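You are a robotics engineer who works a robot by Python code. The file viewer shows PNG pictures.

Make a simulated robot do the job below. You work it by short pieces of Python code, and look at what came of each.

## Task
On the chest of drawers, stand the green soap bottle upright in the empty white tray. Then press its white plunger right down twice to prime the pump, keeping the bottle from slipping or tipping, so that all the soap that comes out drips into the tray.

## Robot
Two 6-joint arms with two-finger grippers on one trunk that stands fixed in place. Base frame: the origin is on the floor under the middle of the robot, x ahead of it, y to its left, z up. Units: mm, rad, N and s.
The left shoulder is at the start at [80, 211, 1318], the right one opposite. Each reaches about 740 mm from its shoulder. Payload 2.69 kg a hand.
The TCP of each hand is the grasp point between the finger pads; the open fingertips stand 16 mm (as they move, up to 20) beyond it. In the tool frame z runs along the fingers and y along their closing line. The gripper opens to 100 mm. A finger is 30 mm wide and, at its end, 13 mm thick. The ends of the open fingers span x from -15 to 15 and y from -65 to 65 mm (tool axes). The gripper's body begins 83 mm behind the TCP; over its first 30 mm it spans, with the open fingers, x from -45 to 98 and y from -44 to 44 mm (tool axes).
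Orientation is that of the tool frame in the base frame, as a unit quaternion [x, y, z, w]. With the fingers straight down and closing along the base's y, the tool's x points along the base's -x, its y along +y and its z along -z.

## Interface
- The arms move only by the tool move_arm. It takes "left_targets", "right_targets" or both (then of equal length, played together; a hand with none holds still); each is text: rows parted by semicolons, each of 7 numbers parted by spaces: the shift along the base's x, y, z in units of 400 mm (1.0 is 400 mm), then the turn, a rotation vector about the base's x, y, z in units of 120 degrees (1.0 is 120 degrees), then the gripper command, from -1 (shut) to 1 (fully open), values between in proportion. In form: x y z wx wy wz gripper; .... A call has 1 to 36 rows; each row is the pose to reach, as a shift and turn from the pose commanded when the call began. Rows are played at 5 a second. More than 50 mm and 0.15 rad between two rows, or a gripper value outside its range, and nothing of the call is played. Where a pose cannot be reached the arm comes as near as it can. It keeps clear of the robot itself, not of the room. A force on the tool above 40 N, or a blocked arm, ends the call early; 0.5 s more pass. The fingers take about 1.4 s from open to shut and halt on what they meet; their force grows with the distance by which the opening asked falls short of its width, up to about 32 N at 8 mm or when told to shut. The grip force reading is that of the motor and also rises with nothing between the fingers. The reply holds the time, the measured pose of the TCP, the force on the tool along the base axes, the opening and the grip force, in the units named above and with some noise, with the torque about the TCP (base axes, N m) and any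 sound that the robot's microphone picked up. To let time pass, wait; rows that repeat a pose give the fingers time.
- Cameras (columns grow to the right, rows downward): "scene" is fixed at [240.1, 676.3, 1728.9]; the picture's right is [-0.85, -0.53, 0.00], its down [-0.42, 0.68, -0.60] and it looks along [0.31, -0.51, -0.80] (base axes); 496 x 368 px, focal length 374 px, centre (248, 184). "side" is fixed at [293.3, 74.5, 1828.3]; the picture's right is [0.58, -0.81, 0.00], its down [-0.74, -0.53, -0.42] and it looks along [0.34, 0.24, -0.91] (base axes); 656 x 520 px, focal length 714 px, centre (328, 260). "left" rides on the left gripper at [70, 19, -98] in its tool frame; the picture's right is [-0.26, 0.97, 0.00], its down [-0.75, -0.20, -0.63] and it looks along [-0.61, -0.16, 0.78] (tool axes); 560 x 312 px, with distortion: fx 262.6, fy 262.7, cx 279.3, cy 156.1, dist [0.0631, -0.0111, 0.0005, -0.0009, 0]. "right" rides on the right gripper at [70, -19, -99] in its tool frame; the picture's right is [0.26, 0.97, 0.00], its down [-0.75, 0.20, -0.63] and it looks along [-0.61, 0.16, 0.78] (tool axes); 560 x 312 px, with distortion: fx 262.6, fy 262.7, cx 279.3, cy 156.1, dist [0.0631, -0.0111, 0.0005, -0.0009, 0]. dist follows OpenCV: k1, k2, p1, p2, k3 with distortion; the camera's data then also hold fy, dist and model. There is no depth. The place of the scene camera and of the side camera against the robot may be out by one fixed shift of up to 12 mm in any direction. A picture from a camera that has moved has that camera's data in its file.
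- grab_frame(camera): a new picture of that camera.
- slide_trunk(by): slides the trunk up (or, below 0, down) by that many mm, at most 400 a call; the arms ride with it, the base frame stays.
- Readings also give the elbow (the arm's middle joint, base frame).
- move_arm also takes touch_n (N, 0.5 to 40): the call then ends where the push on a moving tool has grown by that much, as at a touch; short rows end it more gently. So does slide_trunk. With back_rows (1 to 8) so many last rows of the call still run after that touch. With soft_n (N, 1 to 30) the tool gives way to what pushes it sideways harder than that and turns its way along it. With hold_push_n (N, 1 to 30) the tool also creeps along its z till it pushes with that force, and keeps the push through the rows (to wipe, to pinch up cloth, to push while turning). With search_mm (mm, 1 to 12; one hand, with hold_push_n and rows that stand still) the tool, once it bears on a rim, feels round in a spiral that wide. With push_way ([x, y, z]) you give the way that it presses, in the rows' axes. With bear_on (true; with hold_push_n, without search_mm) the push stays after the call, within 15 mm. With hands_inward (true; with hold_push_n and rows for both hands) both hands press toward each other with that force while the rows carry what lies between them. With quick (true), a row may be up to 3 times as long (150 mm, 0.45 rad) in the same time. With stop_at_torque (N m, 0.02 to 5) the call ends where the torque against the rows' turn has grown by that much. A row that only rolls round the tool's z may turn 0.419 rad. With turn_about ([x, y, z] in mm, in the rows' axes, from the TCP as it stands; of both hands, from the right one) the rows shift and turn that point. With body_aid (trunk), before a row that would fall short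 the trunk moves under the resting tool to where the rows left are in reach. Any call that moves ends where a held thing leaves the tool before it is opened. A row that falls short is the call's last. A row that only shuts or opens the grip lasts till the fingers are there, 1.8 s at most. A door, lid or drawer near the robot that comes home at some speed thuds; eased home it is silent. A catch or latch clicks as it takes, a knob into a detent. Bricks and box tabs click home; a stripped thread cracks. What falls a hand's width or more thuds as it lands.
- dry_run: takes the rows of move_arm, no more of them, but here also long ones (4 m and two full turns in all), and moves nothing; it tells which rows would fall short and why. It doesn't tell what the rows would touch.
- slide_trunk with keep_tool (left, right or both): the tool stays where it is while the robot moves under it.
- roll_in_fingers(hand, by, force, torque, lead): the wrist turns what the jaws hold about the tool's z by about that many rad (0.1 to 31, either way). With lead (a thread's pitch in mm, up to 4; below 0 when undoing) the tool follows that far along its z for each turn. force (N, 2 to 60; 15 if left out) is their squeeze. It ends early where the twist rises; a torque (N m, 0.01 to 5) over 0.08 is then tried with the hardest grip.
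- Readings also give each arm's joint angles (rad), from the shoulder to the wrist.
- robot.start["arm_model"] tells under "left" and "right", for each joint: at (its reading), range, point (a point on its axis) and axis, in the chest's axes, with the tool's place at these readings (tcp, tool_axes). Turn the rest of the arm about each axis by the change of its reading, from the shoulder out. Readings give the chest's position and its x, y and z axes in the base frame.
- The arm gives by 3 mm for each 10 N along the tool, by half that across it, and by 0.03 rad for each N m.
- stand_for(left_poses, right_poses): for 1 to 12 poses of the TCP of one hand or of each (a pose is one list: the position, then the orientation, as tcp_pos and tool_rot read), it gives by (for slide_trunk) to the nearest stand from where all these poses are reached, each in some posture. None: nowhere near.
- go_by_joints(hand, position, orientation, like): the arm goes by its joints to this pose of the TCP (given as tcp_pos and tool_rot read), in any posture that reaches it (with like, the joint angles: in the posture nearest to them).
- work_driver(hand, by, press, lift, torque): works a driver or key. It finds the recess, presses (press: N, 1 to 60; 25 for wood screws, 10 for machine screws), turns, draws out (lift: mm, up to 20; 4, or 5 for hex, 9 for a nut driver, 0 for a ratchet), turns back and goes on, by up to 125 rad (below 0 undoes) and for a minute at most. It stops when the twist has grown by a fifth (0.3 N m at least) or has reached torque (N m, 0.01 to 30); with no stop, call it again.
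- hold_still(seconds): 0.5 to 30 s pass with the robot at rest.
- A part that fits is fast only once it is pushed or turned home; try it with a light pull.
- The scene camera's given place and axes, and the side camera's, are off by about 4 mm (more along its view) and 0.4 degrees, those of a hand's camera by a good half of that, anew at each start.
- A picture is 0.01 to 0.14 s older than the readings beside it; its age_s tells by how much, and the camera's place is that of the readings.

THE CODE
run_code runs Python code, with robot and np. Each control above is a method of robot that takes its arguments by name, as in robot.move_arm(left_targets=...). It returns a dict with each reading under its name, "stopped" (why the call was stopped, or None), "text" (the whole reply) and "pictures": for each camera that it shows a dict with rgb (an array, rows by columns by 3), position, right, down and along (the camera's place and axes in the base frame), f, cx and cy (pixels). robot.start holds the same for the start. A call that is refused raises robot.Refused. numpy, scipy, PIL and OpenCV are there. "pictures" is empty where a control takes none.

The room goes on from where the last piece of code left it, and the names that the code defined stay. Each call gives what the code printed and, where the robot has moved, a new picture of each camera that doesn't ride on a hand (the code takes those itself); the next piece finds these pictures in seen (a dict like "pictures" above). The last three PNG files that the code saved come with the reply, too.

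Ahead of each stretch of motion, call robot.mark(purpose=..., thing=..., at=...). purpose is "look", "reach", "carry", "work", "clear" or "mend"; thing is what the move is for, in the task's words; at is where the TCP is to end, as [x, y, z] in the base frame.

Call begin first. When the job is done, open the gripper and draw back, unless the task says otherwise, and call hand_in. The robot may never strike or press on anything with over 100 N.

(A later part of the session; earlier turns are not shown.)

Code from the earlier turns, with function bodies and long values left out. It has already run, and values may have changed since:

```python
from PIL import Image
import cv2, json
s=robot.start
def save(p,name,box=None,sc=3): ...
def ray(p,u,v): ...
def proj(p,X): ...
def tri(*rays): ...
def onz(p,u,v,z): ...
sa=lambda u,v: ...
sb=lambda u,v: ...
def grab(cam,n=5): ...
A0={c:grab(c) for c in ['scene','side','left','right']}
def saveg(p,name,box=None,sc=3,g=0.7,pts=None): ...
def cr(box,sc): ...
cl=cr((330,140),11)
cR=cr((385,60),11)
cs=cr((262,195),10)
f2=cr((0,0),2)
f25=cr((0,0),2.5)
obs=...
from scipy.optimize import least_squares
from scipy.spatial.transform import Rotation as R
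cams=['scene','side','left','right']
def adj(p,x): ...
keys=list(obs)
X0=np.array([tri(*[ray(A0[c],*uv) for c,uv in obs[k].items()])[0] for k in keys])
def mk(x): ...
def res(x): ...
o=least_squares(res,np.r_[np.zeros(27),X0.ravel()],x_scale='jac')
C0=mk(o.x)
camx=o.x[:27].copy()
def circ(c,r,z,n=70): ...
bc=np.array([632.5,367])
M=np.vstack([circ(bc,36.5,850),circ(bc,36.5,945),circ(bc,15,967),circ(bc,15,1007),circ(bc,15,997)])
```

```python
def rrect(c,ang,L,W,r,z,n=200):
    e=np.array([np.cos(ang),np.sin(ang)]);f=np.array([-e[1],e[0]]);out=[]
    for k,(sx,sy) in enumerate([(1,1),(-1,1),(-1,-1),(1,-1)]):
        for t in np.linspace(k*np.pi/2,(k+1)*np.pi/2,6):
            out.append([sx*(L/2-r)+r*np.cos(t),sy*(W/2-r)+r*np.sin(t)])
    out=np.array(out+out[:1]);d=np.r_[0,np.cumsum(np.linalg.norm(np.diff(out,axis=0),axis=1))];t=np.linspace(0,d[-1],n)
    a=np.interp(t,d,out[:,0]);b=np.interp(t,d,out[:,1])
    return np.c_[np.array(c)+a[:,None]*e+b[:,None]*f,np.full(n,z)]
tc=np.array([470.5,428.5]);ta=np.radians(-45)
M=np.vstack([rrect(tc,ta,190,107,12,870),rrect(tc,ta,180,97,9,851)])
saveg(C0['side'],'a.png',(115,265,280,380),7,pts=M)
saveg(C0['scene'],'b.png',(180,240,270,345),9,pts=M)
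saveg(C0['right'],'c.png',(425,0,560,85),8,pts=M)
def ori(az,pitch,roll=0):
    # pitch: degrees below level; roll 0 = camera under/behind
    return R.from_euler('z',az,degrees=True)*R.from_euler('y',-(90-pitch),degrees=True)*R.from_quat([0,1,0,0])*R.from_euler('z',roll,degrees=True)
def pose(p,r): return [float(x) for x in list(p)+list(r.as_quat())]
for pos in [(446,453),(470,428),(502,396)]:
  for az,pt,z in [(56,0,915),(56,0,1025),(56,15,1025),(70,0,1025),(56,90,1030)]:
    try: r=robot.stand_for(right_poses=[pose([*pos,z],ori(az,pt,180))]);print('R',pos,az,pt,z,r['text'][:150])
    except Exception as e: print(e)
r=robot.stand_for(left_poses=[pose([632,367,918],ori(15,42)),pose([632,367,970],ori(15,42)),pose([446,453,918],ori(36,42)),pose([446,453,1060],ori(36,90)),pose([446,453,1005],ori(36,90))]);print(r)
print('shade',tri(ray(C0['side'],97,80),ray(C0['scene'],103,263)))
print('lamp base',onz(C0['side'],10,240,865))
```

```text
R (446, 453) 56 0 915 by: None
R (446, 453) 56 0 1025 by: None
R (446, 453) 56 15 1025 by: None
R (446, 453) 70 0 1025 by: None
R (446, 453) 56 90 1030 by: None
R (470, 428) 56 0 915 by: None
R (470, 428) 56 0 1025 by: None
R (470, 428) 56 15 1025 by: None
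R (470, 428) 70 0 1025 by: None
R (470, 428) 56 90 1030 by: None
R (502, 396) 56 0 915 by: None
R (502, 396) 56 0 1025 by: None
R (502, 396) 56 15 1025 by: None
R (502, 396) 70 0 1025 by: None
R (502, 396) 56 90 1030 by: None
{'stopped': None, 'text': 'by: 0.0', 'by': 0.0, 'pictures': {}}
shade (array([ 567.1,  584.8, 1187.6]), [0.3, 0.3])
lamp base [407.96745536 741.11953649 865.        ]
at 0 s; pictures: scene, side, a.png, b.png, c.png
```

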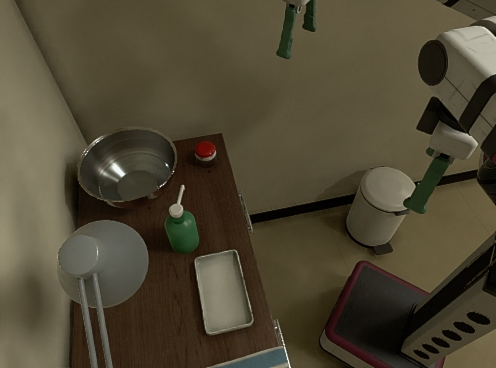

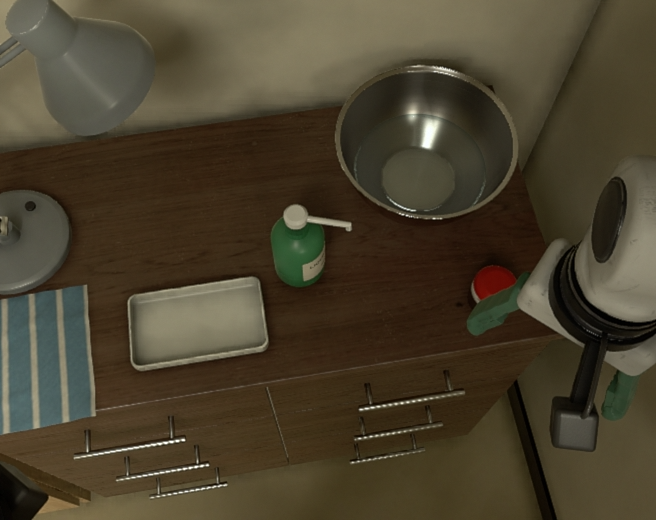

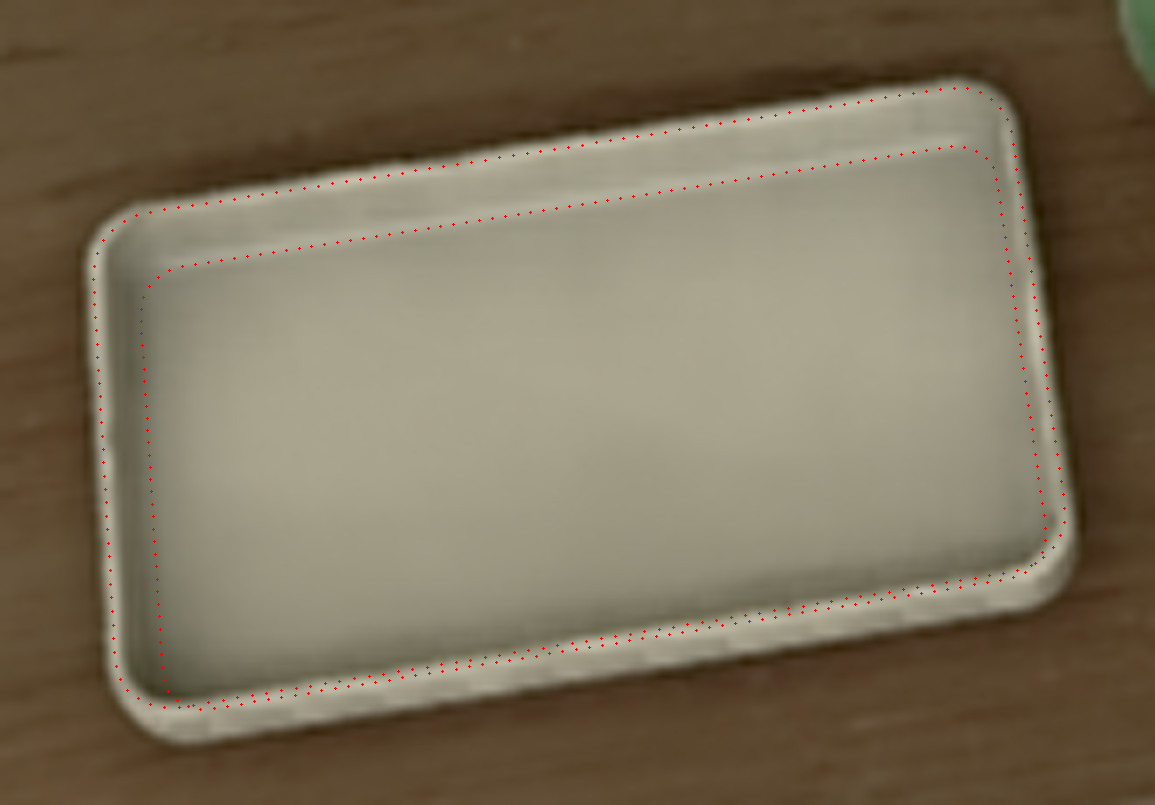

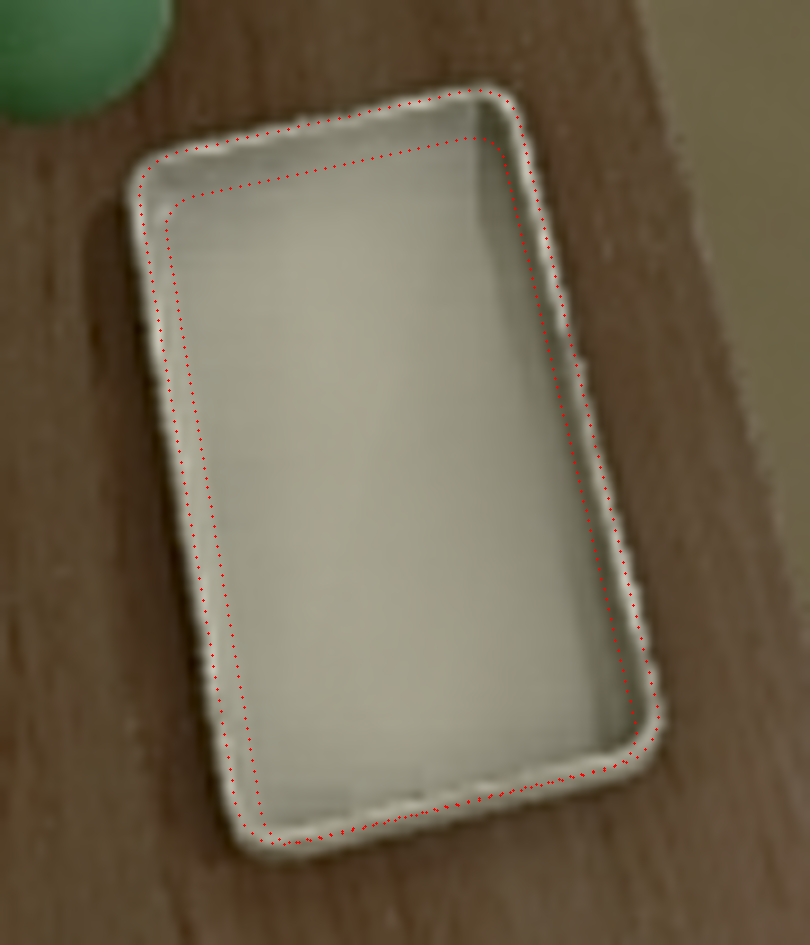

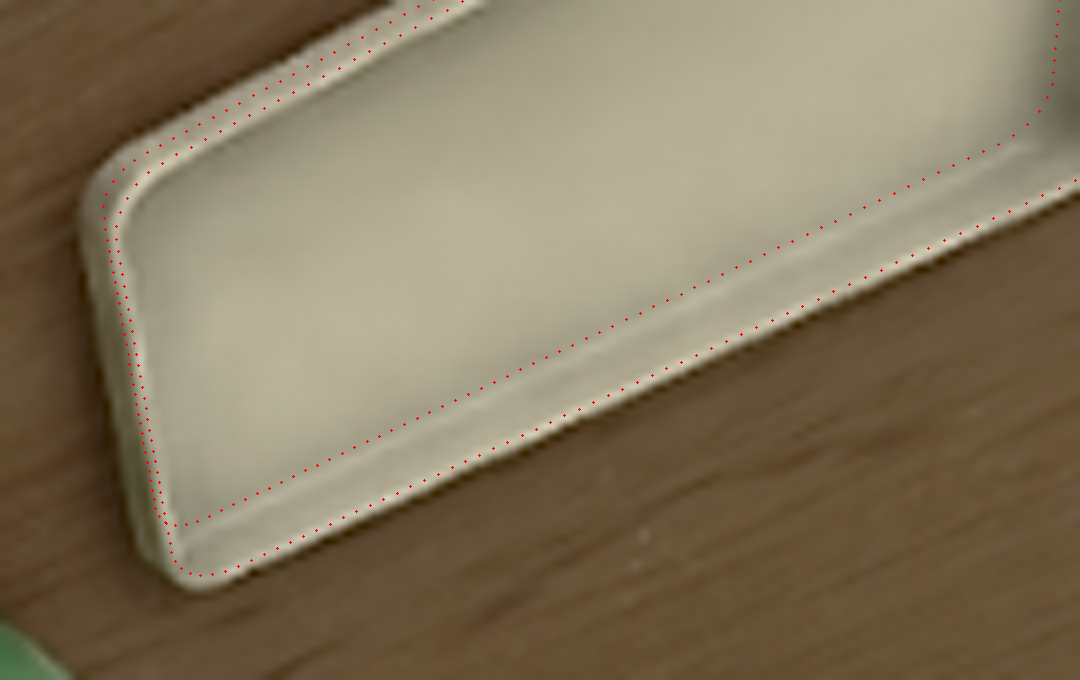

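```python
from scipy.interpolate import PchipInterpolator, CubicSpline
am=s['arm_model']['left']
def fk(q,chest=np.array([.5,.7,1314.6])):
    Rm=np.eye(3);t=np.zeros(3);pts=[]
    for i in range(7):
        p=np.array(am['point'][i]);pts.append(Rm@p+t+chest)
        if i==2: continue
        Ri=R.from_rotvec(np.array(am['axis'][i])*(q[i]-am['at'][i])).as_matrix()
        t=Rm@(p-Ri@p)+t;Rm=Rm@Ri
    return Rm@am['tcp']+t+chest,R.from_matrix(Rm@np.array(am['tool_axes']).T),np.array(pts)
def ik(p,r,q0):
    def f(q):
        a,b,_=fk(q);return np.r_[a-p,200*(b*r.inv()).as_rotvec(),q[2]]
    o=least_squares(f,q0);return o.x,o.cost
def path(W,n,ease=True):
    # W rows: x y z az pitch grip
    W=np.array(W,float);d=np.r_[0,np.cumsum(np.sqrt((np.diff(W[:,:3],axis=0)**2).sum(1)+((np.diff(W[:,3:5],axis=0)*4)**2).sum(1)))]
    f=PchipInterpolator(d/d[-1],W);t=np.arange(1,n+1)/n
    if ease: t=0.25*t+0.75*(1-np.cos(np.pi*t))/2
    return f(t)
def rows(Wp,cur):
    p0=np.array(cur[:3],float);r0=ori(cur[3],cur[4]);out=[]
    for w in Wp:
        out.append(' '.join('%.5f'%x for x in [*((np.array(w[:3])-p0)/400),*((ori(w[3],w[4])*r0.inv()).as_rotvec()/np.radians(120)),np.clip(w[5],-1,1)]))
    return '; '.join(out)
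def show(r):
    print('stopped:',r['stopped']);print('\n'.join(l for l in r['text'].split('\n') if not l.startswith('right_') and not l.startswith('chest axes')))
cur=np.array([198.3,255.0,1301.0,0,90,1])
AZ=16;PI=42
e=np.array([np.cos(np.radians(AZ)),np.sin(np.radians(AZ)),0])
G=np.array([632.5,367,920.])
pre=G-e*75+[0,0,50]
W1=path([cur,[380,300,1130,8,65,1],[*pre,AZ,PI,1]],18)
print(robot.dry_run(left_targets=rows(W1,cur))['text'])
full=np.vstack([W1[2::3],[[*G,AZ,PI,1],[*G+[0,0,50],AZ,PI,1],[447,452,970,37,PI,1],[447,452,923,37,PI,1],[390,409,985,37,50,1],[400,416,1060,37,70,1],[447,452,1070,37,90,1],[447,452,1005,37,90,1]]])
print(robot.dry_run(left_targets=rows(full,cur))['text'])
q=np.array(s['left_joint angles'])
for w in full:
    q,c=ik(w[:3],ori(w[3],w[4]),q);pp=fk(q)[2];print(w.round(0),q.round(2),round(c,2),pp[3].round(),pp[5].round())
```

```text
left hand would fall short: row 8, 9, 10, 11, 12, 13, 14, 15, 16, 17, 18 (row 8: joint 2 at its end (1 is at the shoulder); short by 7.0 mm and 0.017 rad; another posture of the arm reaches the last pose; with body_aid the robot looks for a place from which the rows are in reach)
left hand would fall short: row 3, 4, 5, 6, 7, 8, 9, 10, 11, 12, 13, 14 (row 3: joint 2 at its end (1 is at the shoulder); short by 47.0 mm and 0.087 rad; another posture of the arm reaches the last pose; with body_aid the robot looks for a place from which the rows are in reach)
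[2.31e+02 2.63e+02 1.27e+03 1.00e+00 8.50e+01 1.00e+00] [ 0.45  2.15 -0.    2.36 -0.9   1.44 -2.35] 0.0 [  69.  452. 1477.] [ 214.  262. 1474.]
[2.940e+02 2.790e+02 1.209e+03 4.000e+00 7.700e+01 1.000e+00] [ 0.05  2.29  0.    2.34 -1.17  0.96 -2.34] 0.0 [  93.  429. 1505.] [ 247.  275. 1409.]
[3.770e+02 2.990e+02 1.133e+03 8.000e+00 6.500e+01 1.000e+00] [-0.58  2.88  0.    2.17 -1.63  0.09 -1.73] 0.0 [ 216.  302. 1544.] [ 292.  288. 1320.]
[4.600e+02 3.200e+02 1.058e+03 1.200e+01 5.500e+01 1.000e+00] [-1.07  2.91 -0.    2.   -0.37 -0.48 -3.01] 0.0 [ 285.  320. 1458.] [ 344.  297. 1225.]
[ 526.  337. 1000.   14.   46.    1.] [-1.38  3.14 -0.    1.59 -0.38 -0.56 -2.69] 0.0 [ 326.  282. 1380.] [ 389.  302. 1148.]
[560. 346. 970.  16.  42.   1.] [-1.54  3.22 -0.    1.34 -0.31 -0.54 -2.63] 0.0 [ 332.  275. 1333.] [ 414.  304. 1107.]
[632. 367. 920.  16.  42.   1.] [-2.24  3.43  0.    0.11 -4.27  0.02  1.54] 0.01 [ 264.  266. 1154.] [ 486.  325. 1057.]
[632. 367. 970.  16.  42.   1.] [-2.32  3.25  0.   -0.32 -5.76  0.39  3.05] 0.0 [ 245.  318. 1159.] [ 486.  325. 1107.]
[447. 452. 970.  37.  42.   1.] [-2.98  3.03  0.   -1.26 -6.09  0.79  3.87] 0.0 [  84.  391. 1133.] [ 325.  360. 1107.]
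[447. 452. 923.  37.  42.   1.] [-2.96  3.11 -0.   -1.09 -6.17  0.63  3.87] 0.0 [  88.  372. 1118.] [ 325.  360. 1060.]
[390. 409. 985.  37.  50.   1.] [-3.11  2.98 -0.   -1.56 -5.98  1.05  3.91] 0.0 [  50.  400. 1142.] [ 285.  330. 1142.]
[4.00e+02 4.16e+02 1.06e+03 3.70e+01 7.00e+01 1.00e+00] [-2.8   2.75 -0.   -1.39 -5.51  1.51  3.72] 0.0 [ 112.  441. 1195.] [ 344.  374. 1253.]
[4.47e+02 4.52e+02 1.07e+03 3.70e+01 9.00e+01 1.00e+00] [-2.33  2.82 -0.   -0.66 -5.6   1.71  3.33] 0.0 [ 208.  416. 1222.] [ 447.  452. 1275.]
[4.470e+02 4.520e+02 1.005e+03 3.700e+01 9.000e+01 1.000e+00] [-2.4   2.9   0.   -0.54 -5.62  1.52  3.29] 0.0 [ 204.  404. 1200.] [ 447.  452. 1210.]
at 0 s; pictures: scene, side
```

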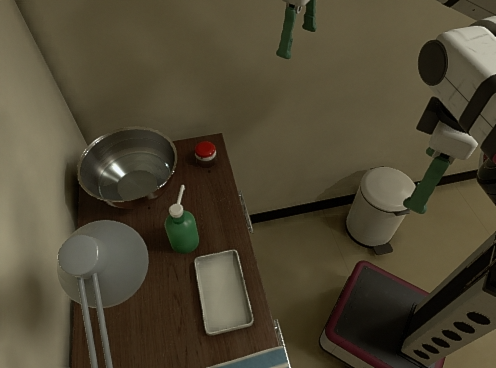

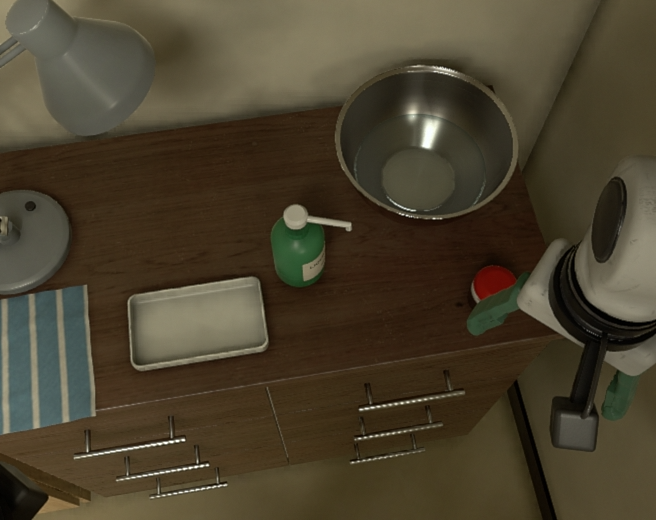

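```python
np.set_printoptions(suppress=True,linewidth=160)
lo=np.array(am['range'])[:,0].copy();hi=np.array(am['range'])[:,1].copy();lo[2]=-1e-3;hi[2]=1e-3
AX=np.array(am['axis']);AX[2]=[0,0,1];AX/=np.linalg.norm(AX,axis=1)[:,None];PP=np.array(am['point']);AT=np.array(am['at'])
KK=[np.array([[0,-a[2],a[1]],[a[2],0,-a[0]],[-a[1],a[0],0]]) for a in AX];K2=[k@k for k in KK];TA=np.array(am['tool_axes']).T
def fk(q,h=1314.6):
    chest=np.array([.5,.7,h]);Rm=np.eye(3);t=np.zeros(3);pts=[]
    for i in range(7):
        p=PP[i];pts.append(Rm@p+t+chest)
        if i==2: continue
        a=q[i]-AT[i];Ri=np.eye(3)+np.sin(a)*KK[i]+(1-np.cos(a))*K2[i]
        t=Rm@(p-Ri@p)+t;Rm=Rm@Ri
    return Rm@am['tcp']+t+chest,Rm@TA,np.array(pts)
def ik(p,r,q0,h=1314.6):
    Mr=r.as_matrix()
    def f(q):
        a,b,_=fk(q,h);return np.r_[a-p,150*(b-Mr).ravel(),q[2]]
    o=least_squares(f,np.clip(q0,lo+1e-4,hi-1e-4),bounds=(lo,hi),max_nfev=40);return o.x,o.cost
rng=np.random.default_rng(0)
def allik(p,r,h,n=14):
    S=[]
    for i in range(n):
        q,c=ik(p,r,rng.uniform(lo,hi),h)
        if c<.5 and not any(np.abs(q-x).max()<.05 for x in S): S.append(q)
    return S
import time
t0=time.time()
for h in [1314,1200,1100]:
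    for nm,p,r in [('pick',G,ori(16,42)),('place',[447,452,923],ori(37,42)),('press',[447,452,1020],ori(37,90))]:
        for q in allik(np.array(p,float),r,h): print(h,nm,q.round(2),fk(q,h)[2][3].round())
print(time.time()-t0)
```

```text
1314 pick [ 0.55  0.49  0.    0.85 -2.82  0.62 -2.95] [ 252.  330. 1117.]
1314 pick [ 0.55  0.24 -0.    0.92 -0.08 -0.67  0.46] [ 253.  265. 1091.]
1314 place [-0.03  0.34  0.    1.66 -0.24 -0.99  0.83] [  90.  308. 1042.]
1314 press [ 0.5   0.97  0.    1.14 -2.26  1.78 -2.71] [ 211.  437. 1192.]
1314 press [ 0.46  0.78  0.    1.54  0.8  -1.99  0.77] [ 216.  403. 1148.]
1200 pick [ 0.56  0.32 -0.    1.37  0.03 -1.13  0.4 ] [256. 286. 986.]
1200 pick [ 0.57  0.62 -0.    1.27 -2.78  1.05 -2.85] [ 250.  362. 1024.]
1200 place [ 0.03  0.52 -0.    2.04 -0.05 -1.44  0.8 ] [108. 355. 952.]
1200 place [ 0.04  1.04  0.    1.96 -2.75  1.32 -2.14] [ 106.  461. 1056.]
1100 pick [ 0.69  0.42  0.    1.55  0.12 -1.45  0.4 ] [285. 304. 920.]
1100 pick [ 0.7   0.74 -0.    1.4  -2.68  1.32 -2.81] [270. 383. 967.]
1100 place [ 0.17  0.79 -0.    2.26  0.21 -1.77  0.94] [143. 415. 907.]
1100 place [ 0.17  1.35  0.    2.04 -2.45  1.45 -2.02] [ 125.  491. 1044.]
1100 place [-0.85  2.42 -0.    2.18  0.24 -0.8   2.6 ] [ 188.  421. 1254.]
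1.430020809173584
at 0 s; pictures: none, as the robot has not moved
```

```python
qA=np.array([.55,.49,0,.85,-2.8,.62,-2.9])
for pt in [35,42,48]:
  for az in [-5,0,5,10,16]:
    ee=np.array([np.cos(np.radians(az)),np.sin(np.radians(az)),0])
    out=[]
    for p,a in [(G-ee*75+[0,0,50],az),(G,az),(G+[0,0,45],az),(np.array([447,452,923.]),az+21)]:
        q,c=ik(p,ori(a,pt),qA);out.append(str(q[[1,3,4,5,6]].round(2))+('' if c<.1 else '!'))
    print(pt,az,*out)
az=4;ee=np.array([np.cos(np.radians(az)),np.sin(np.radians(az)),0])
q1,c=ik(G-ee*85+[0,0,70],ori(az,42),qA);q0=np.array(s['left_joint angles'])
print(q1,c)
for t in np.linspace(0,1,11):
    p,Rm,pp=fk(q0+(q1-q0)*t);print(round(t,1),p.round(),'z',Rm[:,2].round(2),'cam',(p+Rm@[90,19,-98]).round(),'elb',pp[3].round(),'wr',pp[5].round())
```

```text
35 -5 [ 0.68  1.51 -2.6   0.72 -3.  ]! [ 0.47  1.03 -2.86  0.5  -3.  ]! [ 0.54  1.2  -2.77  0.66 -3.  ]! [ 0.82  1.54 -2.69  0.49 -2.68]
35 0 [ 0.66  1.49 -2.61  0.72 -3.  ]! [ 0.47  0.99 -2.85  0.49 -3.  ]! [ 0.54  1.17 -2.76  0.65 -3.  ]! [ 0.8   1.61 -2.86  0.6  -2.49]!
35 5 [ 0.64  1.46 -2.62  0.71 -3.  ]! [ 0.47  0.95 -2.83  0.48 -3.  ]! [ 0.54  1.13 -2.76  0.64 -3.  ]! [ 0.8   1.61 -2.86  0.67 -2.44]!
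35 10 [ 0.6   1.52 -2.78  0.78 -2.85] [ 0.48  0.9  -2.81  0.46 -3.  ]! [ 0.54  1.08 -2.75  0.63 -3.  ]! [ 0.81  1.62 -2.86  0.75 -2.38]!
35 16 [ 0.57  1.54 -2.86  0.86 -2.75]! [ 0.48  0.87 -2.86  0.47 -2.92]! [ 0.53  1.1  -2.86  0.68 -2.86]! [ 0.81  1.63 -2.86  0.85 -2.31]!
42 -5 [ 0.69  1.51 -2.58  0.88 -3.  ]! [ 0.47  1.03 -2.86  0.65 -3.  ]! [ 0.55  1.2  -2.75  0.81 -3.  ]! [ 0.85  1.53 -2.56  0.63 -2.78]
42 0 [ 0.67  1.48 -2.59  0.88 -3.  ]! [ 0.48  0.99 -2.84  0.65 -3.  ]! [ 0.55  1.16 -2.75  0.8  -3.  ]! [ 0.83  1.58 -2.7   0.72 -2.6 ]
42 5 [ 0.65  1.45 -2.6   0.88 -3.  ]! [ 0.48  0.95 -2.82  0.64 -3.  ]! [ 0.55  1.11 -2.74  0.8  -3.  ]! [ 0.8   1.63 -2.82  0.82 -2.47]
42 10 [ 0.62  1.49 -2.71  0.93 -2.89] [ 0.49  0.89 -2.8   0.63 -3.  ]! [ 0.55  1.06 -2.74  0.79 -3.  ]! [ 0.79  1.64 -2.86  0.89 -2.39]!
42 16 [ 0.56  1.54 -2.86  1.02 -2.75]! [ 0.49  0.84 -2.82  0.62 -2.95] [ 0.54  1.06 -2.82  0.82 -2.9 ] [ 0.8   1.64 -2.86  0.98 -2.32]!
48 -5 [ 0.7   1.49 -2.56  1.01 -3.  ]! [ 0.48  1.01 -2.85  0.78 -3.  ]! [ 0.55  1.17 -2.75  0.93 -3.  ]! [ 0.87  1.5  -2.47  0.76 -2.84]
48 0 [ 0.68  1.46 -2.57  1.01 -3.  ]! [ 0.48  0.97 -2.84  0.77 -3.  ]! [ 0.55  1.13 -2.75  0.92 -3.  ]! [ 0.85  1.55 -2.59  0.83 -2.68]
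48 5 [ 0.66  1.43 -2.59  1.02 -3.  ]! [ 0.49  0.92 -2.82  0.76 -3.  ]! [ 0.55  1.08 -2.74  0.92 -3.  ]! [ 0.83  1.59 -2.7   0.91 -2.55]
48 10 [ 0.63  1.45 -2.67  1.06 -2.92] [ 0.49  0.86 -2.8   0.75 -3.  ]! [ 0.56  1.02 -2.73  0.91 -3.  ]! [ 0.8   1.62 -2.79  0.99 -2.44]
48 16 [ 0.58  1.49 -2.81  1.13 -2.78] [ 0.5   0.78 -2.77  0.72 -3.  ] [ 0.55  0.99 -2.77  0.91 -2.94] [ 0.77  1.63 -2.86  1.08 -2.34]!
[ 0.22767518  0.71433289  0.          1.52702433 -2.53151543  0.92309958 -3.00197   ] 0.5667568223641026
0.0 [ 198.  254. 1301.] z [-0. -0. -1.] cam [ 108.  273. 1399.] elb [  54.  444. 1487.] wr [ 199.  255. 1506.]
0.1 [ 253.  262. 1293.] z [ 0.15 -0.08 -0.98] cam [ 151.  294. 1374.] elb [  78.  465. 1457.] wr [ 222.  279. 1495.]
0.2 [ 308.  271. 1284.] z [ 0.3  -0.15 -0.94] cam [ 196.  311. 1346.] elb [  99.  480. 1422.] wr [ 247.  302. 1477.]
0.3 [ 360.  282. 1272.] z [ 0.42 -0.21 -0.88] cam [ 241.  326. 1316.] elb [ 118.  490. 1384.] wr [ 274.  324. 1453.]
0.4 [ 409.  296. 1256.] z [ 0.53 -0.23 -0.82] cam [ 284.  339. 1283.] elb [ 135.  494. 1344.] wr [ 300.  343. 1423.]
0.5 [ 452.  313. 1232.] z [ 0.62 -0.22 -0.75] cam [ 324.  351. 1245.] elb [ 148.  492. 1302.] wr [ 325.  359. 1386.]
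0.6 [ 489.  330. 1200.] z [ 0.69 -0.19 -0.7 ] cam [ 359.  363. 1202.] elb [ 157.  484. 1260.] wr [ 348.  370. 1343.]
0.7 [ 518.  347. 1158.] z [ 0.74 -0.14 -0.66] cam [ 386.  371. 1155.] elb [ 163.  470. 1219.] wr [ 368.  375. 1294.]
0.8 [ 538.  359. 1108.] z [ 0.76 -0.07 -0.65] cam [ 405.  377. 1102.] elb [ 166.  451. 1180.] wr [ 383.  374. 1241.]
0.9 [ 548.  364. 1052.] z [ 0.76 -0.01 -0.65] cam [ 414.  377. 1046.] elb [ 165.  426. 1143.] wr [ 392.  366. 1185.]
1.0 [547. 361. 990.] z [ 0.74  0.06 -0.67] cam [413. 370. 989.] elb [ 161.  397. 1110.] wr [ 395.  349. 1127.]
at 0 s; pictures: none, as the robot has not moved
```

```python
qB=np.array([.55,.24,0,.92,-.08,-.67,.46])
for h in [1314.6,1345,1375]:
  for az,pt in [(16,42)]:
    ee=np.array([np.cos(np.radians(az)),np.sin(np.radians(az)),0])
    for nm,p,a,b in [('pre',G-ee*85+[0,0,70],az,pt),('G',G,az,pt),('lift',G+[0,0,45],az,pt),('place',np.array([447,452,923.]),az+21,pt),('back',np.array([400,416,1030.]),az+21,60),('above90',np.array([447,452,1055.]),az+21,90),('above80',np.array([447,452,1055.]),az+21,80),('down90',np.array([447,452,1005.]),az+21,90)]:
        q,c=ik(p,ori(a,b),qB,h);print(h,nm,q.round(2),round(c,2),fk(q,h)[2][3].round())
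q1,c=ik(G-ee*85+[0,0,70],ori(16,42),qB)
for t in np.linspace(0,1,11):
    p,Rm,pp=fk(q0+(q1-q0)*t);print(round(t,1),p.round(),'z',Rm[:,2].round(2),'cam',(p+Rm@[90,19,-98]).round(),'elb',pp[3].round(),'wr',pp[5].round())
```

```text
1314.6 pre [ 0.26  0.2   0.    1.7  -0.09 -1.16  0.39] 0.0 [ 177.  266. 1050.]
1314.6 G [ 0.55  0.24 -0.    0.91 -0.09 -0.67  0.46] 0.0 [ 253.  265. 1092.]
1314.6 lift [ 0.53  0.27 -0.    1.14 -0.04 -0.87  0.42] 0.0 [ 248.  273. 1091.]
1314.6 place [-0.03  0.34  0.    1.65 -0.24 -0.99  0.83] 0.0 [  90.  308. 1043.]
1314.6 back [ 0.05  0.59 -0.    2.22  0.25 -1.84  0.87] 0.0 [ 111.  372. 1077.]
1314.6 above90 [ 0.46  0.87 -0.    1.62  0.93 -2.01  0.84] 30.59 [ 211.  421. 1167.]
1314.6 above80 [ 0.38  0.84 -0.    1.79  0.79 -1.96  0.88] 0.0 [ 194.  419. 1151.]
1314.6 down90 [ 0.45  0.75 -0.    1.51  0.76 -1.95  0.74] 0.0 [ 215.  397. 1142.]
1345 pre [ 0.24  0.18  0.    1.6  -0.11 -1.04  0.4 ] 0.0 [ 170.  260. 1077.]
1345 G [ 0.59  0.23  0.    0.68 -0.14 -0.49  0.52] 0.0 [ 264.  258. 1130.]
1345 lift [ 0.54  0.25 -0.    1.   -0.07 -0.74  0.44] 0.0 [ 250.  267. 1121.]
1345 place [-0.02  0.31  0.    1.52 -0.3  -0.86  0.87] 0.0 [  91.  300. 1071.]
1345 back [ 0.01  0.51  0.    2.14  0.16 -1.73  0.81] 0.0 [ 101.  353. 1094.]
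1345 above90 [ 0.46  0.79  0.    1.55  0.81 -1.99  0.77] 0.0 [ 217.  404. 1181.]
1345 above80 [ 0.35  0.78 -0.    1.74  0.7  -1.9   0.83] 0.0 [ 190.  407. 1165.]
1345 down90 [ 0.43  0.7  -0.    1.43  0.69 -1.87  0.68] 0.0 [ 213.  386. 1160.]
1375 pre [ 0.23  0.16  0.    1.48 -0.14 -0.92  0.42] 0.0 [ 167.  256. 1105.]
1375 G [ 0.74  0.23  0.    0.16 -0.54 -0.12  0.94] 3.27 [ 297.  250. 1190.]
1375 lift [ 0.57  0.24  0.    0.81 -0.11 -0.58  0.48] 0.0 [ 258.  261. 1155.]
1375 place [-0.    0.28 -0.    1.36 -0.37 -0.74  0.94] 0.0 [  97.  294. 1099.]
1375 back [-0.02  0.44  0.    2.05  0.1  -1.62  0.77] 0.0 [  93.  336. 1115.]
1375 above90 [ 0.44  0.73 -0.    1.48  0.74 -1.92  0.72] 0.0 [ 214.  394. 1198.]
1375 above80 [ 0.32  0.72 -0.    1.67  0.62 -1.83  0.78] 0.0 [ 186.  395. 1181.]
1375 down90 [ 0.42  0.65  0.    1.34  0.63 -1.79  0.63] 0.0 [ 213.  376. 1181.]
0.0 [ 198.  254. 1301.] z [-0. -0. -1.] cam [ 108.  273. 1399.] elb [  54.  444. 1487.] wr [ 199.  255. 1506.]
0.1 [ 245.  196. 1318.] z [ 0.11 -0.43 -0.9 ] cam [ 143.  231. 1398.] elb [  85.  471. 1445.] wr [ 222.  283. 1502.]
0.2 [ 290.  156. 1363.] z [ 0.2  -0.76 -0.62] cam [ 184.  200. 1433.] elb [ 113.  487. 1398.] wr [ 248.  312. 1490.]
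0.3 [ 339.  150. 1420.] z [ 0.31 -0.92 -0.23] cam [ 236.  204. 1487.] elb [ 139.  493. 1346.] wr [ 276.  339. 1468.]
0.4 [ 395.  181. 1467.] z [ 0.45 -0.88  0.15] cam [ 300.  254. 1528.] elb [ 159.  488. 1291.] wr [ 304.  361. 1436.]
0.5 [ 456.  241. 1483.] z [ 0.61 -0.67  0.42] cam [ 369.  335. 1525.] elb [ 175.  473. 1238.] wr [ 330.  378. 1396.]
0.6 [ 516.  314. 1452.] z [ 0.79 -0.35  0.51] cam [ 431.  418. 1462.] elb [ 185.  447. 1186.] wr [ 355.  386. 1348.]
0.7 [ 564.  378. 1373.] z [ 0.92 -0.03  0.39] cam [ 472.  472. 1346.] elb [ 190.  412. 1140.] wr [ 375.  383. 1293.]
0.8 [ 591.  410. 1254.] z [0.98 0.2  0.09] cam [ 481.  472. 1206.] elb [ 190.  369. 1101.] wr [ 391.  368. 1236.]
0.9 [ 587.  400. 1118.] z [ 0.91  0.29 -0.3 ] cam [ 460.  419. 1078.] elb [ 185.  319. 1070.] wr [ 401.  341. 1180.]
1.0 [551. 344. 990.] z [ 0.71  0.2  -0.67] cam [418. 325. 989.] elb [ 177.  266. 1050.] wr [ 404.  302. 1127.]
at 0 s; pictures: none, as the robot has not moved
```

```python
def marg(q): 
    m=np.minimum(q-lo,hi-q);m[2]=9;return m.min()
def ev(az):return np.array([np.cos(np.radians(az)),np.sin(np.radians(az)),0])
PL=np.array([448,451,923.])
t0=time.time()
for h in [1314.6,1285,1255,1225]:
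  best=[]
  for pt in [42,46]:
    for az in [13,15,17,19]:
      for da in [15,21]:
        ms=[]
        for p,a,b in [(G-ev(az)*70+[0,0,60],min(az,13),pt+3),(G,az,pt),(G+[0,0,45],az,pt),(PL+[0,0,42],az+da,pt),(PL,az+da,pt),(PL-ev(az+da)*60+[0,0,60],az+da,pt+5)]:
            q,c=ik(p,ori(a,b),qA,h);ms.append(marg(q) if c<.01 else -c)
        best.append((round(min(ms),3),pt,az,da,np.round(ms,2)))
  best.sort(key=lambda x:-x[0])
  for b in best[:4]: print(h,b)
  for a in [0,20,37]:
    for z in [1050,1005]:
      q,c=ik(np.array([448,451,z]),ori(a,90),np.array([.5,.97,0,1.14,-2.26,1.78,-2.71]),h);print('   press',a,z,q.round(2),round(c,2))
print(time.time()-t0)
```

```text
1314.6 (np.float64(0.014), 46, 17, 15, array([0.13, 0.05, 0.05, 0.09, 0.01, 0.18]))
1314.6 (np.float64(-1.731), 46, 15, 15, array([ 0.14, -1.73,  0.05,  0.12,  0.05,  0.21]))
1314.6 (np.float64(-1.959), 46, 19, 15, array([ 0.12, -0.08,  0.01,  0.06, -1.96,  0.15]))
1314.6 (np.float64(-8.52), 42, 15, 15, array([ 0.1 ,  0.01,  0.07,  0.03, -8.52,  0.11]))
   press 0 1050 [ 0.41  1.05 -0.    1.44 -2.17  1.82 -3.  ] 1080.74
   press 0 1005 [ 0.35  0.98 -0.    1.43 -2.26  1.73 -3.  ] 1381.6
   press 20 1050 [ 0.53  1.01 -0.    1.17 -2.23  1.85 -2.98] 0.0
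   press 20 1005 [ 0.48  0.94  0.    1.13 -2.28  1.75 -3.  ] 3.48
   press 37 1050 [ 0.53  1.01  0.    1.17 -2.23  1.85 -2.69] 0.0
   press 37 1005 [ 0.49  0.94  0.    1.11 -2.29  1.75 -2.72] 0.0
1285 (np.float64(0.049), 46, 17, 15, array([0.16, 0.05, 0.07, 0.16, 0.07, 0.26]))
1285 (np.float64(0.027), 46, 15, 15, array([0.17, 0.03, 0.07, 0.19, 0.1 , 0.29]))
1285 (np.float64(0.011), 42, 15, 15, array([0.13, 0.06, 0.08, 0.1 , 0.01, 0.19]))
1285 (np.float64(0.007), 46, 15, 21, array([0.17, 0.03, 0.07, 0.1 , 0.01, 0.21]))
   press 0 1050 [ 0.46  1.09  0.    1.44 -2.12  1.87 -3.  ] 946.11
   press 0 1005 [ 0.39  1.03  0.    1.44 -2.2   1.79 -3.  ] 1170.01
   press 20 1050 [ 0.57  1.05  0.    1.19 -2.2   1.91 -2.96] 0.0
   press 20 1005 [ 0.51  0.99  0.    1.15 -2.25  1.82 -2.99] 0.0
   press 37 1050 [ 0.57  1.05  0.    1.19 -2.2   1.91 -2.67] 0.0
   press 37 1005 [ 0.51  0.99 -0.    1.15 -2.25  1.82 -2.7 ] 0.0
1255 (np.float64(0.071), 42, 15, 15, array([0.17, 0.07, 0.1 , 0.17, 0.07, 0.28]))
1255 (np.float64(0.061), 46, 15, 15, array([0.21, 0.06, 0.1 , 0.26, 0.16, 0.38]))
1255 (np.float64(0.061), 46, 15, 21, array([0.21, 0.06, 0.1 , 0.17, 0.07, 0.3 ]))
1255 (np.float64(0.06), 46, 17, 15, array([0.2 , 0.06, 0.09, 0.23, 0.13, 0.36]))
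   press 0 1050 [ 0.51  1.13 -0.    1.44 -2.08  1.93 -3.  ] 855.46
   press 0 1005 [ 0.43  1.07 -0.    1.44 -2.14  1.84 -3.  ] 1008.45
   press 20 1050 [ 0.63  1.08  0.    1.2  -2.17  1.98 -2.95] 0.0
   press 20 1005 [ 0.55  1.03  0.    1.18 -2.21  1.88 -2.97] 0.0
   press 37 1050 [ 0.63  1.08  0.    1.2  -2.17  1.98 -2.66] 0.0
   press 37 1005 [ 0.55  1.03 -0.    1.18 -2.21  1.88 -2.68] 0.0
1225 (np.float64(0.089), 42, 15, 15, array([0.22, 0.09, 0.12, 0.25, 0.14, 0.33]))
1225 (np.float64(0.087), 46, 15, 15, array([0.24, 0.09, 0.12, 0.34, 0.23, 0.38]))
1225 (np.float64(0.087), 46, 15, 21, array([0.24, 0.09, 0.12, 0.26, 0.14, 0.36]))
1225 (np.float64(0.079), 46, 17, 15, array([0.24, 0.08, 0.11, 0.31, 0.2 , 0.38]))
   press 0 1050 [ 0.57  1.17  0.    1.43 -2.04  1.99 -3.  ] 807.44
   press 0 1005 [ 0.48  1.11 -0.    1.44 -2.1   1.9  -3.  ] 895.27
   press 20 1050 [ 0.66  1.13 -0.    1.21 -2.13  2.01 -2.94] 18.5
   press 20 1005 [ 0.6   1.06 -0.    1.19 -2.19  1.95 -2.96] 0.0
   press 37 1050 [ 0.66  1.13 -0.    1.21 -2.13  2.01 -2.64] 18.48
   press 37 1005 [ 0.6   1.07  0.    1.19 -2.19  1.95 -2.66] 0.0
2.2801167964935303
at 0 s; pictures: none, as the robot has not moved
```

```python
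AZ=15;PI=46
G=np.array([632.5,367,924.])
pre=G-ev(AZ)*80+[0,0,62]
robot.mark(purpose='reach',thing='green soap bottle',at=G.tolist())
r=robot.slide_trunk(by=-55);show(r)
H=r['chest position'][2]
q1,c=ik(pre,ori(AZ,PI),qA,H);print(q1,c)
q1[2]=0
r=robot.go_by_joints(hand='left',position=pre.tolist(),orientation=ori(AZ,PI).as_quat().tolist(),like=q1.tolist());show(r)
cur=np.array([*pre,AZ,PI,1])
L1=grab('left',3)
MB=np.vstack([circ(bc,37,851),circ(bc,37,945),circ(bc,15.5,967),circ(bc,15.5,1007),circ(bc,15.5,996)])
saveg(L1,'a.png',None,2.5,pts=MB)
```

```text
stopped: None
time: 1.3
left_tcp_pos: [197.0, 254.0, 1247.8]
left_tool_rot: [0.0, 1.0, 0.0, 0.0]
left_contact_force: [0.3, 0.4, 0.1]
left_wrist_torque: [0.02, -0.02, -0.01]
left_opening: 100.3
left_finger_force: 0.1
left_joint angles: [0.569, 2.201, 0.0, 2.339, -0.73, 1.566, -2.384]
left_elbow: [50.3, 442.8, 1433.1]
trunk travel left (down, up): [-818.0, 122.0]
chest position: [0.2, 0.4, 1263.4]
[ 0.36881545  0.69164448  0.          1.67616909 -2.72060652  1.29970659 -2.71774644] 2.024999965365685e-11
stopped: None
time: 4.3
left_tcp_pos: [555.6, 346.5, 985.1]
left_tool_rot: [-0.121, 0.92, 0.05, 0.37]
left_contact_force: [0.8, -0.3, -0.8]
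left_wrist_torque: [-0.01, 0.02, 0.01]
left_opening: 100.3
left_finger_force: 0.1
left_joint angles: [0.375, 0.698, 0.0, 1.677, -2.712, 1.309, -2.719]
left_elbow: [201.7, 388.1, 1066.7]
trunk travel left (down, up): [-818.0, 122.0]
chest position: [-0.7, 1.3, 1261.7]
at 4 s; pictures: scene, side, a.png
```

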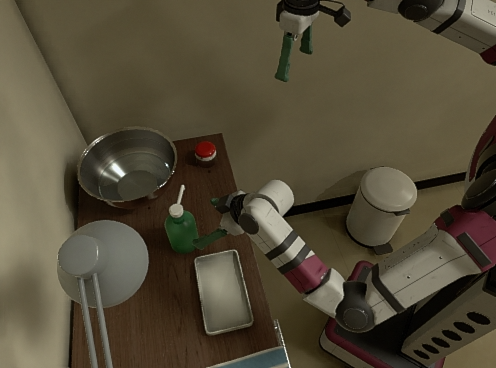

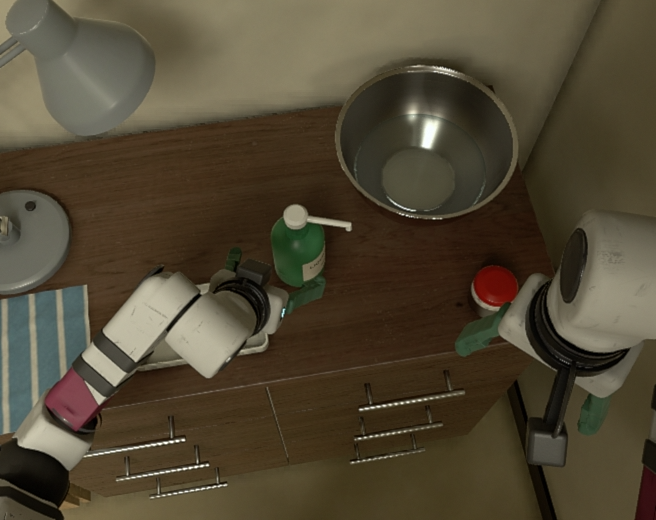

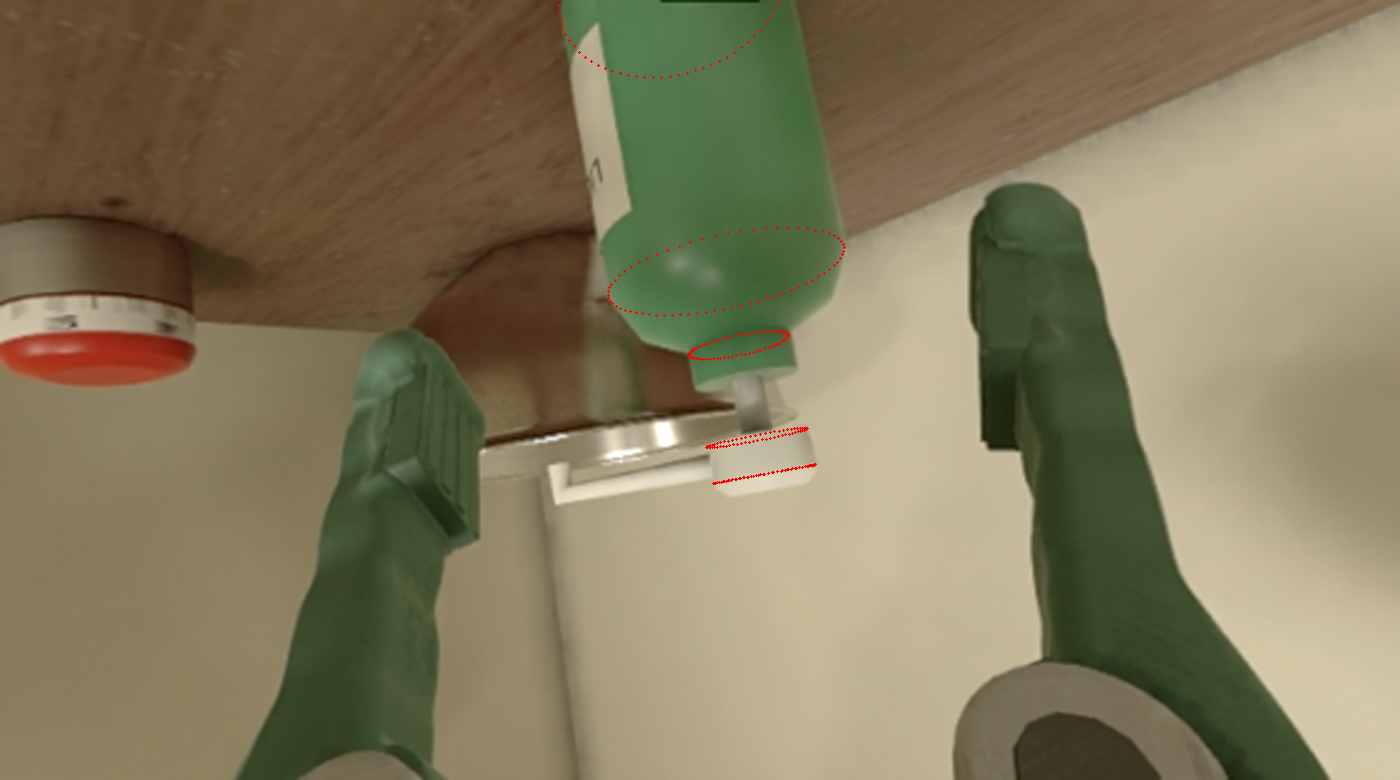

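```python
saveg(L1,'b.png',(205,110,345,210),8,pts=np.vstack([circ(bc,12,1011.5),circ(bc,15.5,979)]))
def go(Wp,dry=True,**kw):
    global cur
    Wp=np.array(Wp,float);txt=rows(Wp,cur)
    if dry:
        t=robot.dry_run(left_targets=txt)['text']
        if 'fall short' in t and 'no row' not in t.lower(): print('DRY:',t);return None
    r=robot.move_arm(left_targets=txt,**kw);show(r)
    if r['stopped'] is None: cur=Wp[-1].copy()
    else: cur=np.array([*r['left_tcp_pos'],*Wp[-1][3:]])
    return r
W=path([cur,[*(G-ev(AZ)*30+[0,0,18]),AZ,PI,1],[*G,AZ,PI,1]],7)
W=np.vstack([W,[*G,AZ,PI,0.30]])
r=go(W)
L2=grab('left',3)
saveg(L2,'a.png',None,2.5,pts=MB)
```

```text
stopped: None
time: 7.1
left_tcp_pos: [632.6, 366.8, 924.5]
left_tool_rot: [-0.12, 0.92, 0.049, 0.37]
left_contact_force: [0.5, 0.5, -0.5]
left_wrist_torque: [-0.03, -0.06, 0.04]
left_opening: 79.9
left_finger_force: 30.1
left_joint angles: [0.576, 0.565, 0.0, 1.052, -2.756, 0.925, -2.948]
left_elbow: [253.8, 349.5, 1078.7]
left joints allow a turn about the tool's z of: [0.0, -5.934]
trunk travel left (down, up): [-818.0, 122.0]
chest position: [-0.6, 1.3, 1261.7]
at 7 s; pictures: scene, side, b.png, a.png
```

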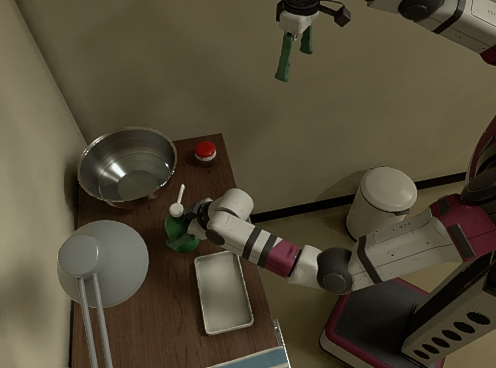

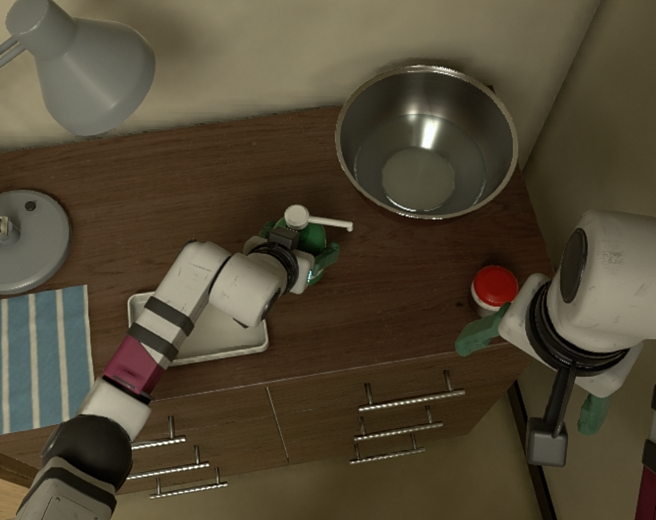

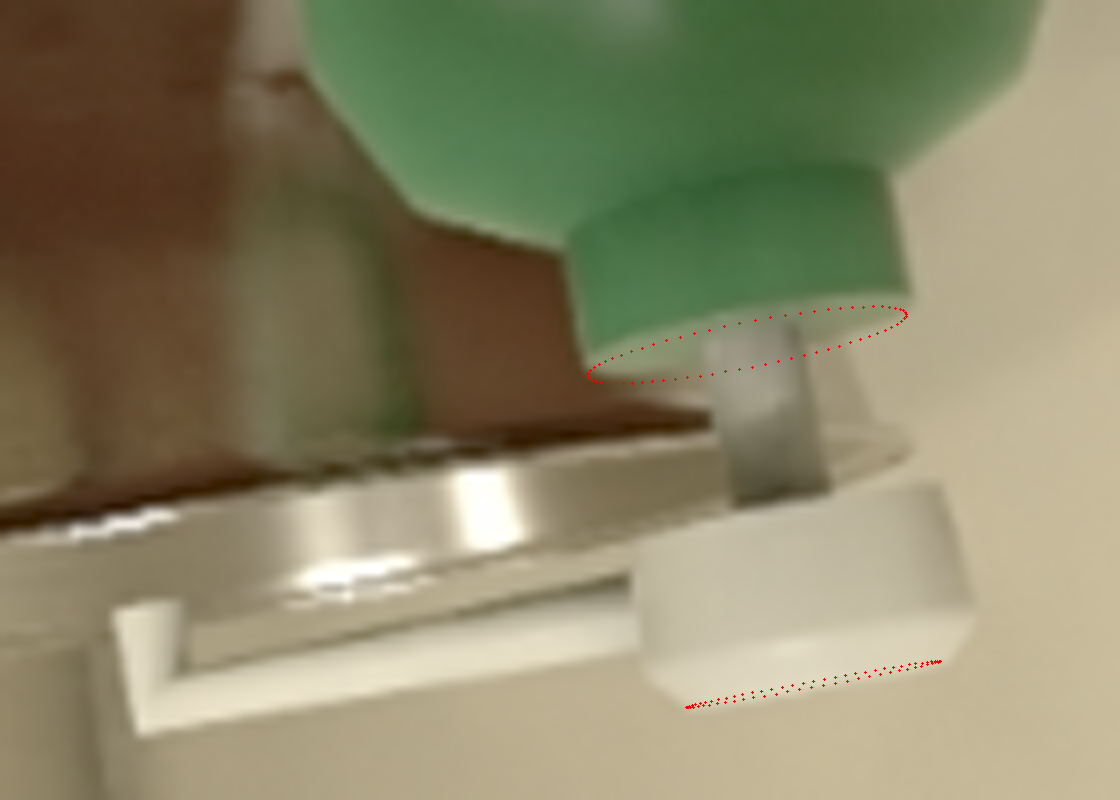

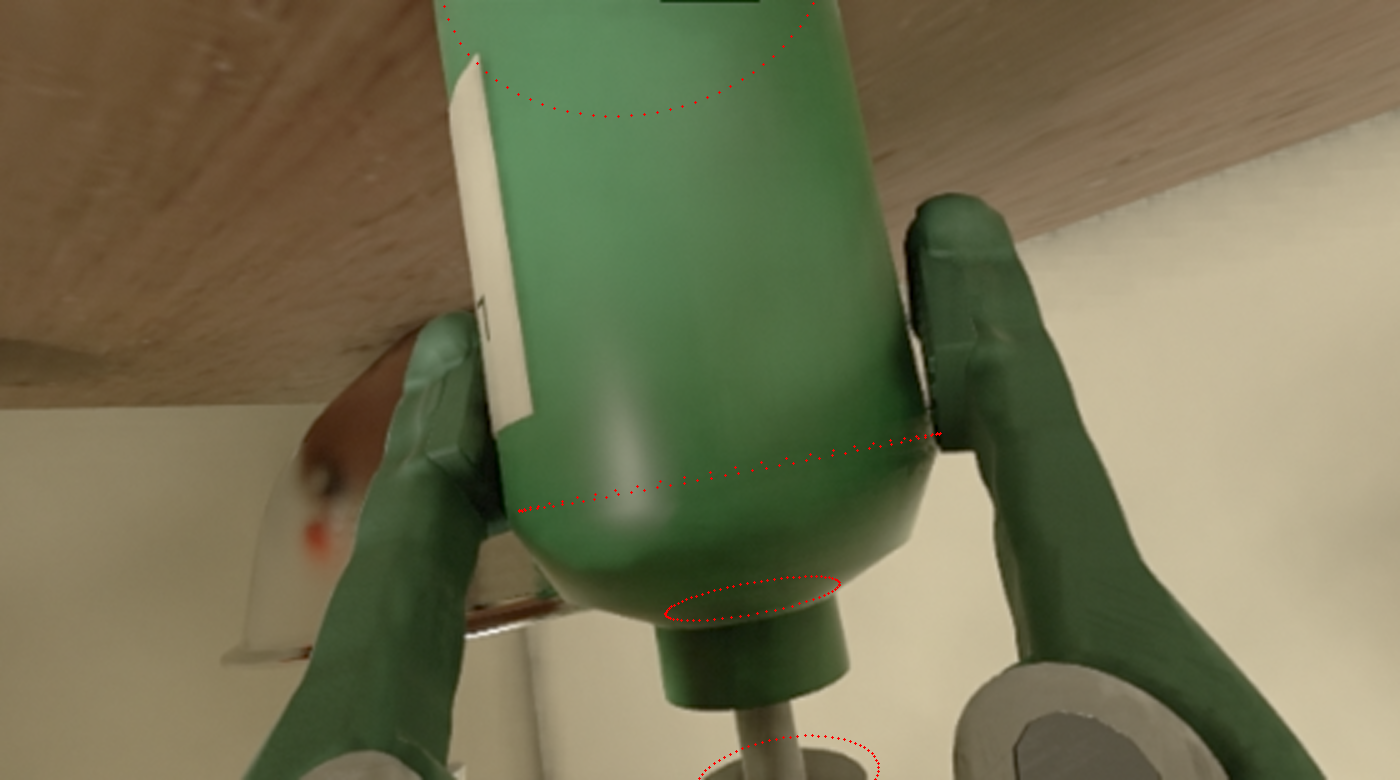

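```python
PL=np.array([448,451,927.]);AZ2=33;g=0.30
robot.mark(purpose='carry',thing='green soap bottle',at=PL.tolist())
W=path([cur,[630,367.5,962,AZ,PI,g],[590,385,980,AZ+4,PI,g],[480,437,980,AZ2-3,PI,g],[448,451,960,AZ2,PI,g]],14)
r=go(W)
L3=grab('left',3)
S3={c:adj(grab(c,4),camx[6*i:6*i+6]+np.r_[camx[24:27],0,0,0]) for i,c in enumerate(['scene','side'])}
def bottle(c,dz): return np.vstack([circ(c,37.5,851+dz),circ(c,37.5,945+dz),circ(c,12,1011.5+dz),circ(c,15.5,996+dz)])
MT=np.vstack([rrect(tc,ta,190,107,12,870)])
M=np.vstack([MT,bottle(r['left_tcp_pos'],r['left_tcp_pos'][2]-924.5)])
saveg(L3,'a.png',None,2.5,pts=M)
saveg(S3['side'],'b.png',(95,225,290,385),6,pts=M)
saveg(S3['scene'],'c.png',(175,235,280,345),8,pts=M)
```

```text
stopped: None
time: 10.8
left_tcp_pos: [447.8, 451.1, 960.1]
left_tool_rot: [-0.262, 0.889, 0.106, 0.36]
left_contact_force: [0.4, 0.3, -4.1]
left_wrist_torque: [-0.03, 0.01, 0.0]
left_opening: 79.9
left_finger_force: 32.3
left_joint angles: [0.019, 1.028, 0.0, 1.868, -2.67, 1.223, -2.251]
left_elbow: [104.1, 456.4, 1113.6]
left joints allow a turn about the tool's z of: [0.698, -5.236]
trunk travel left (down, up): [-818.0, 122.0]
chest position: [1.0, 0.1, 1260.0]
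at 11 s; pictures: scene, side, a.png, b.png, c.png
```

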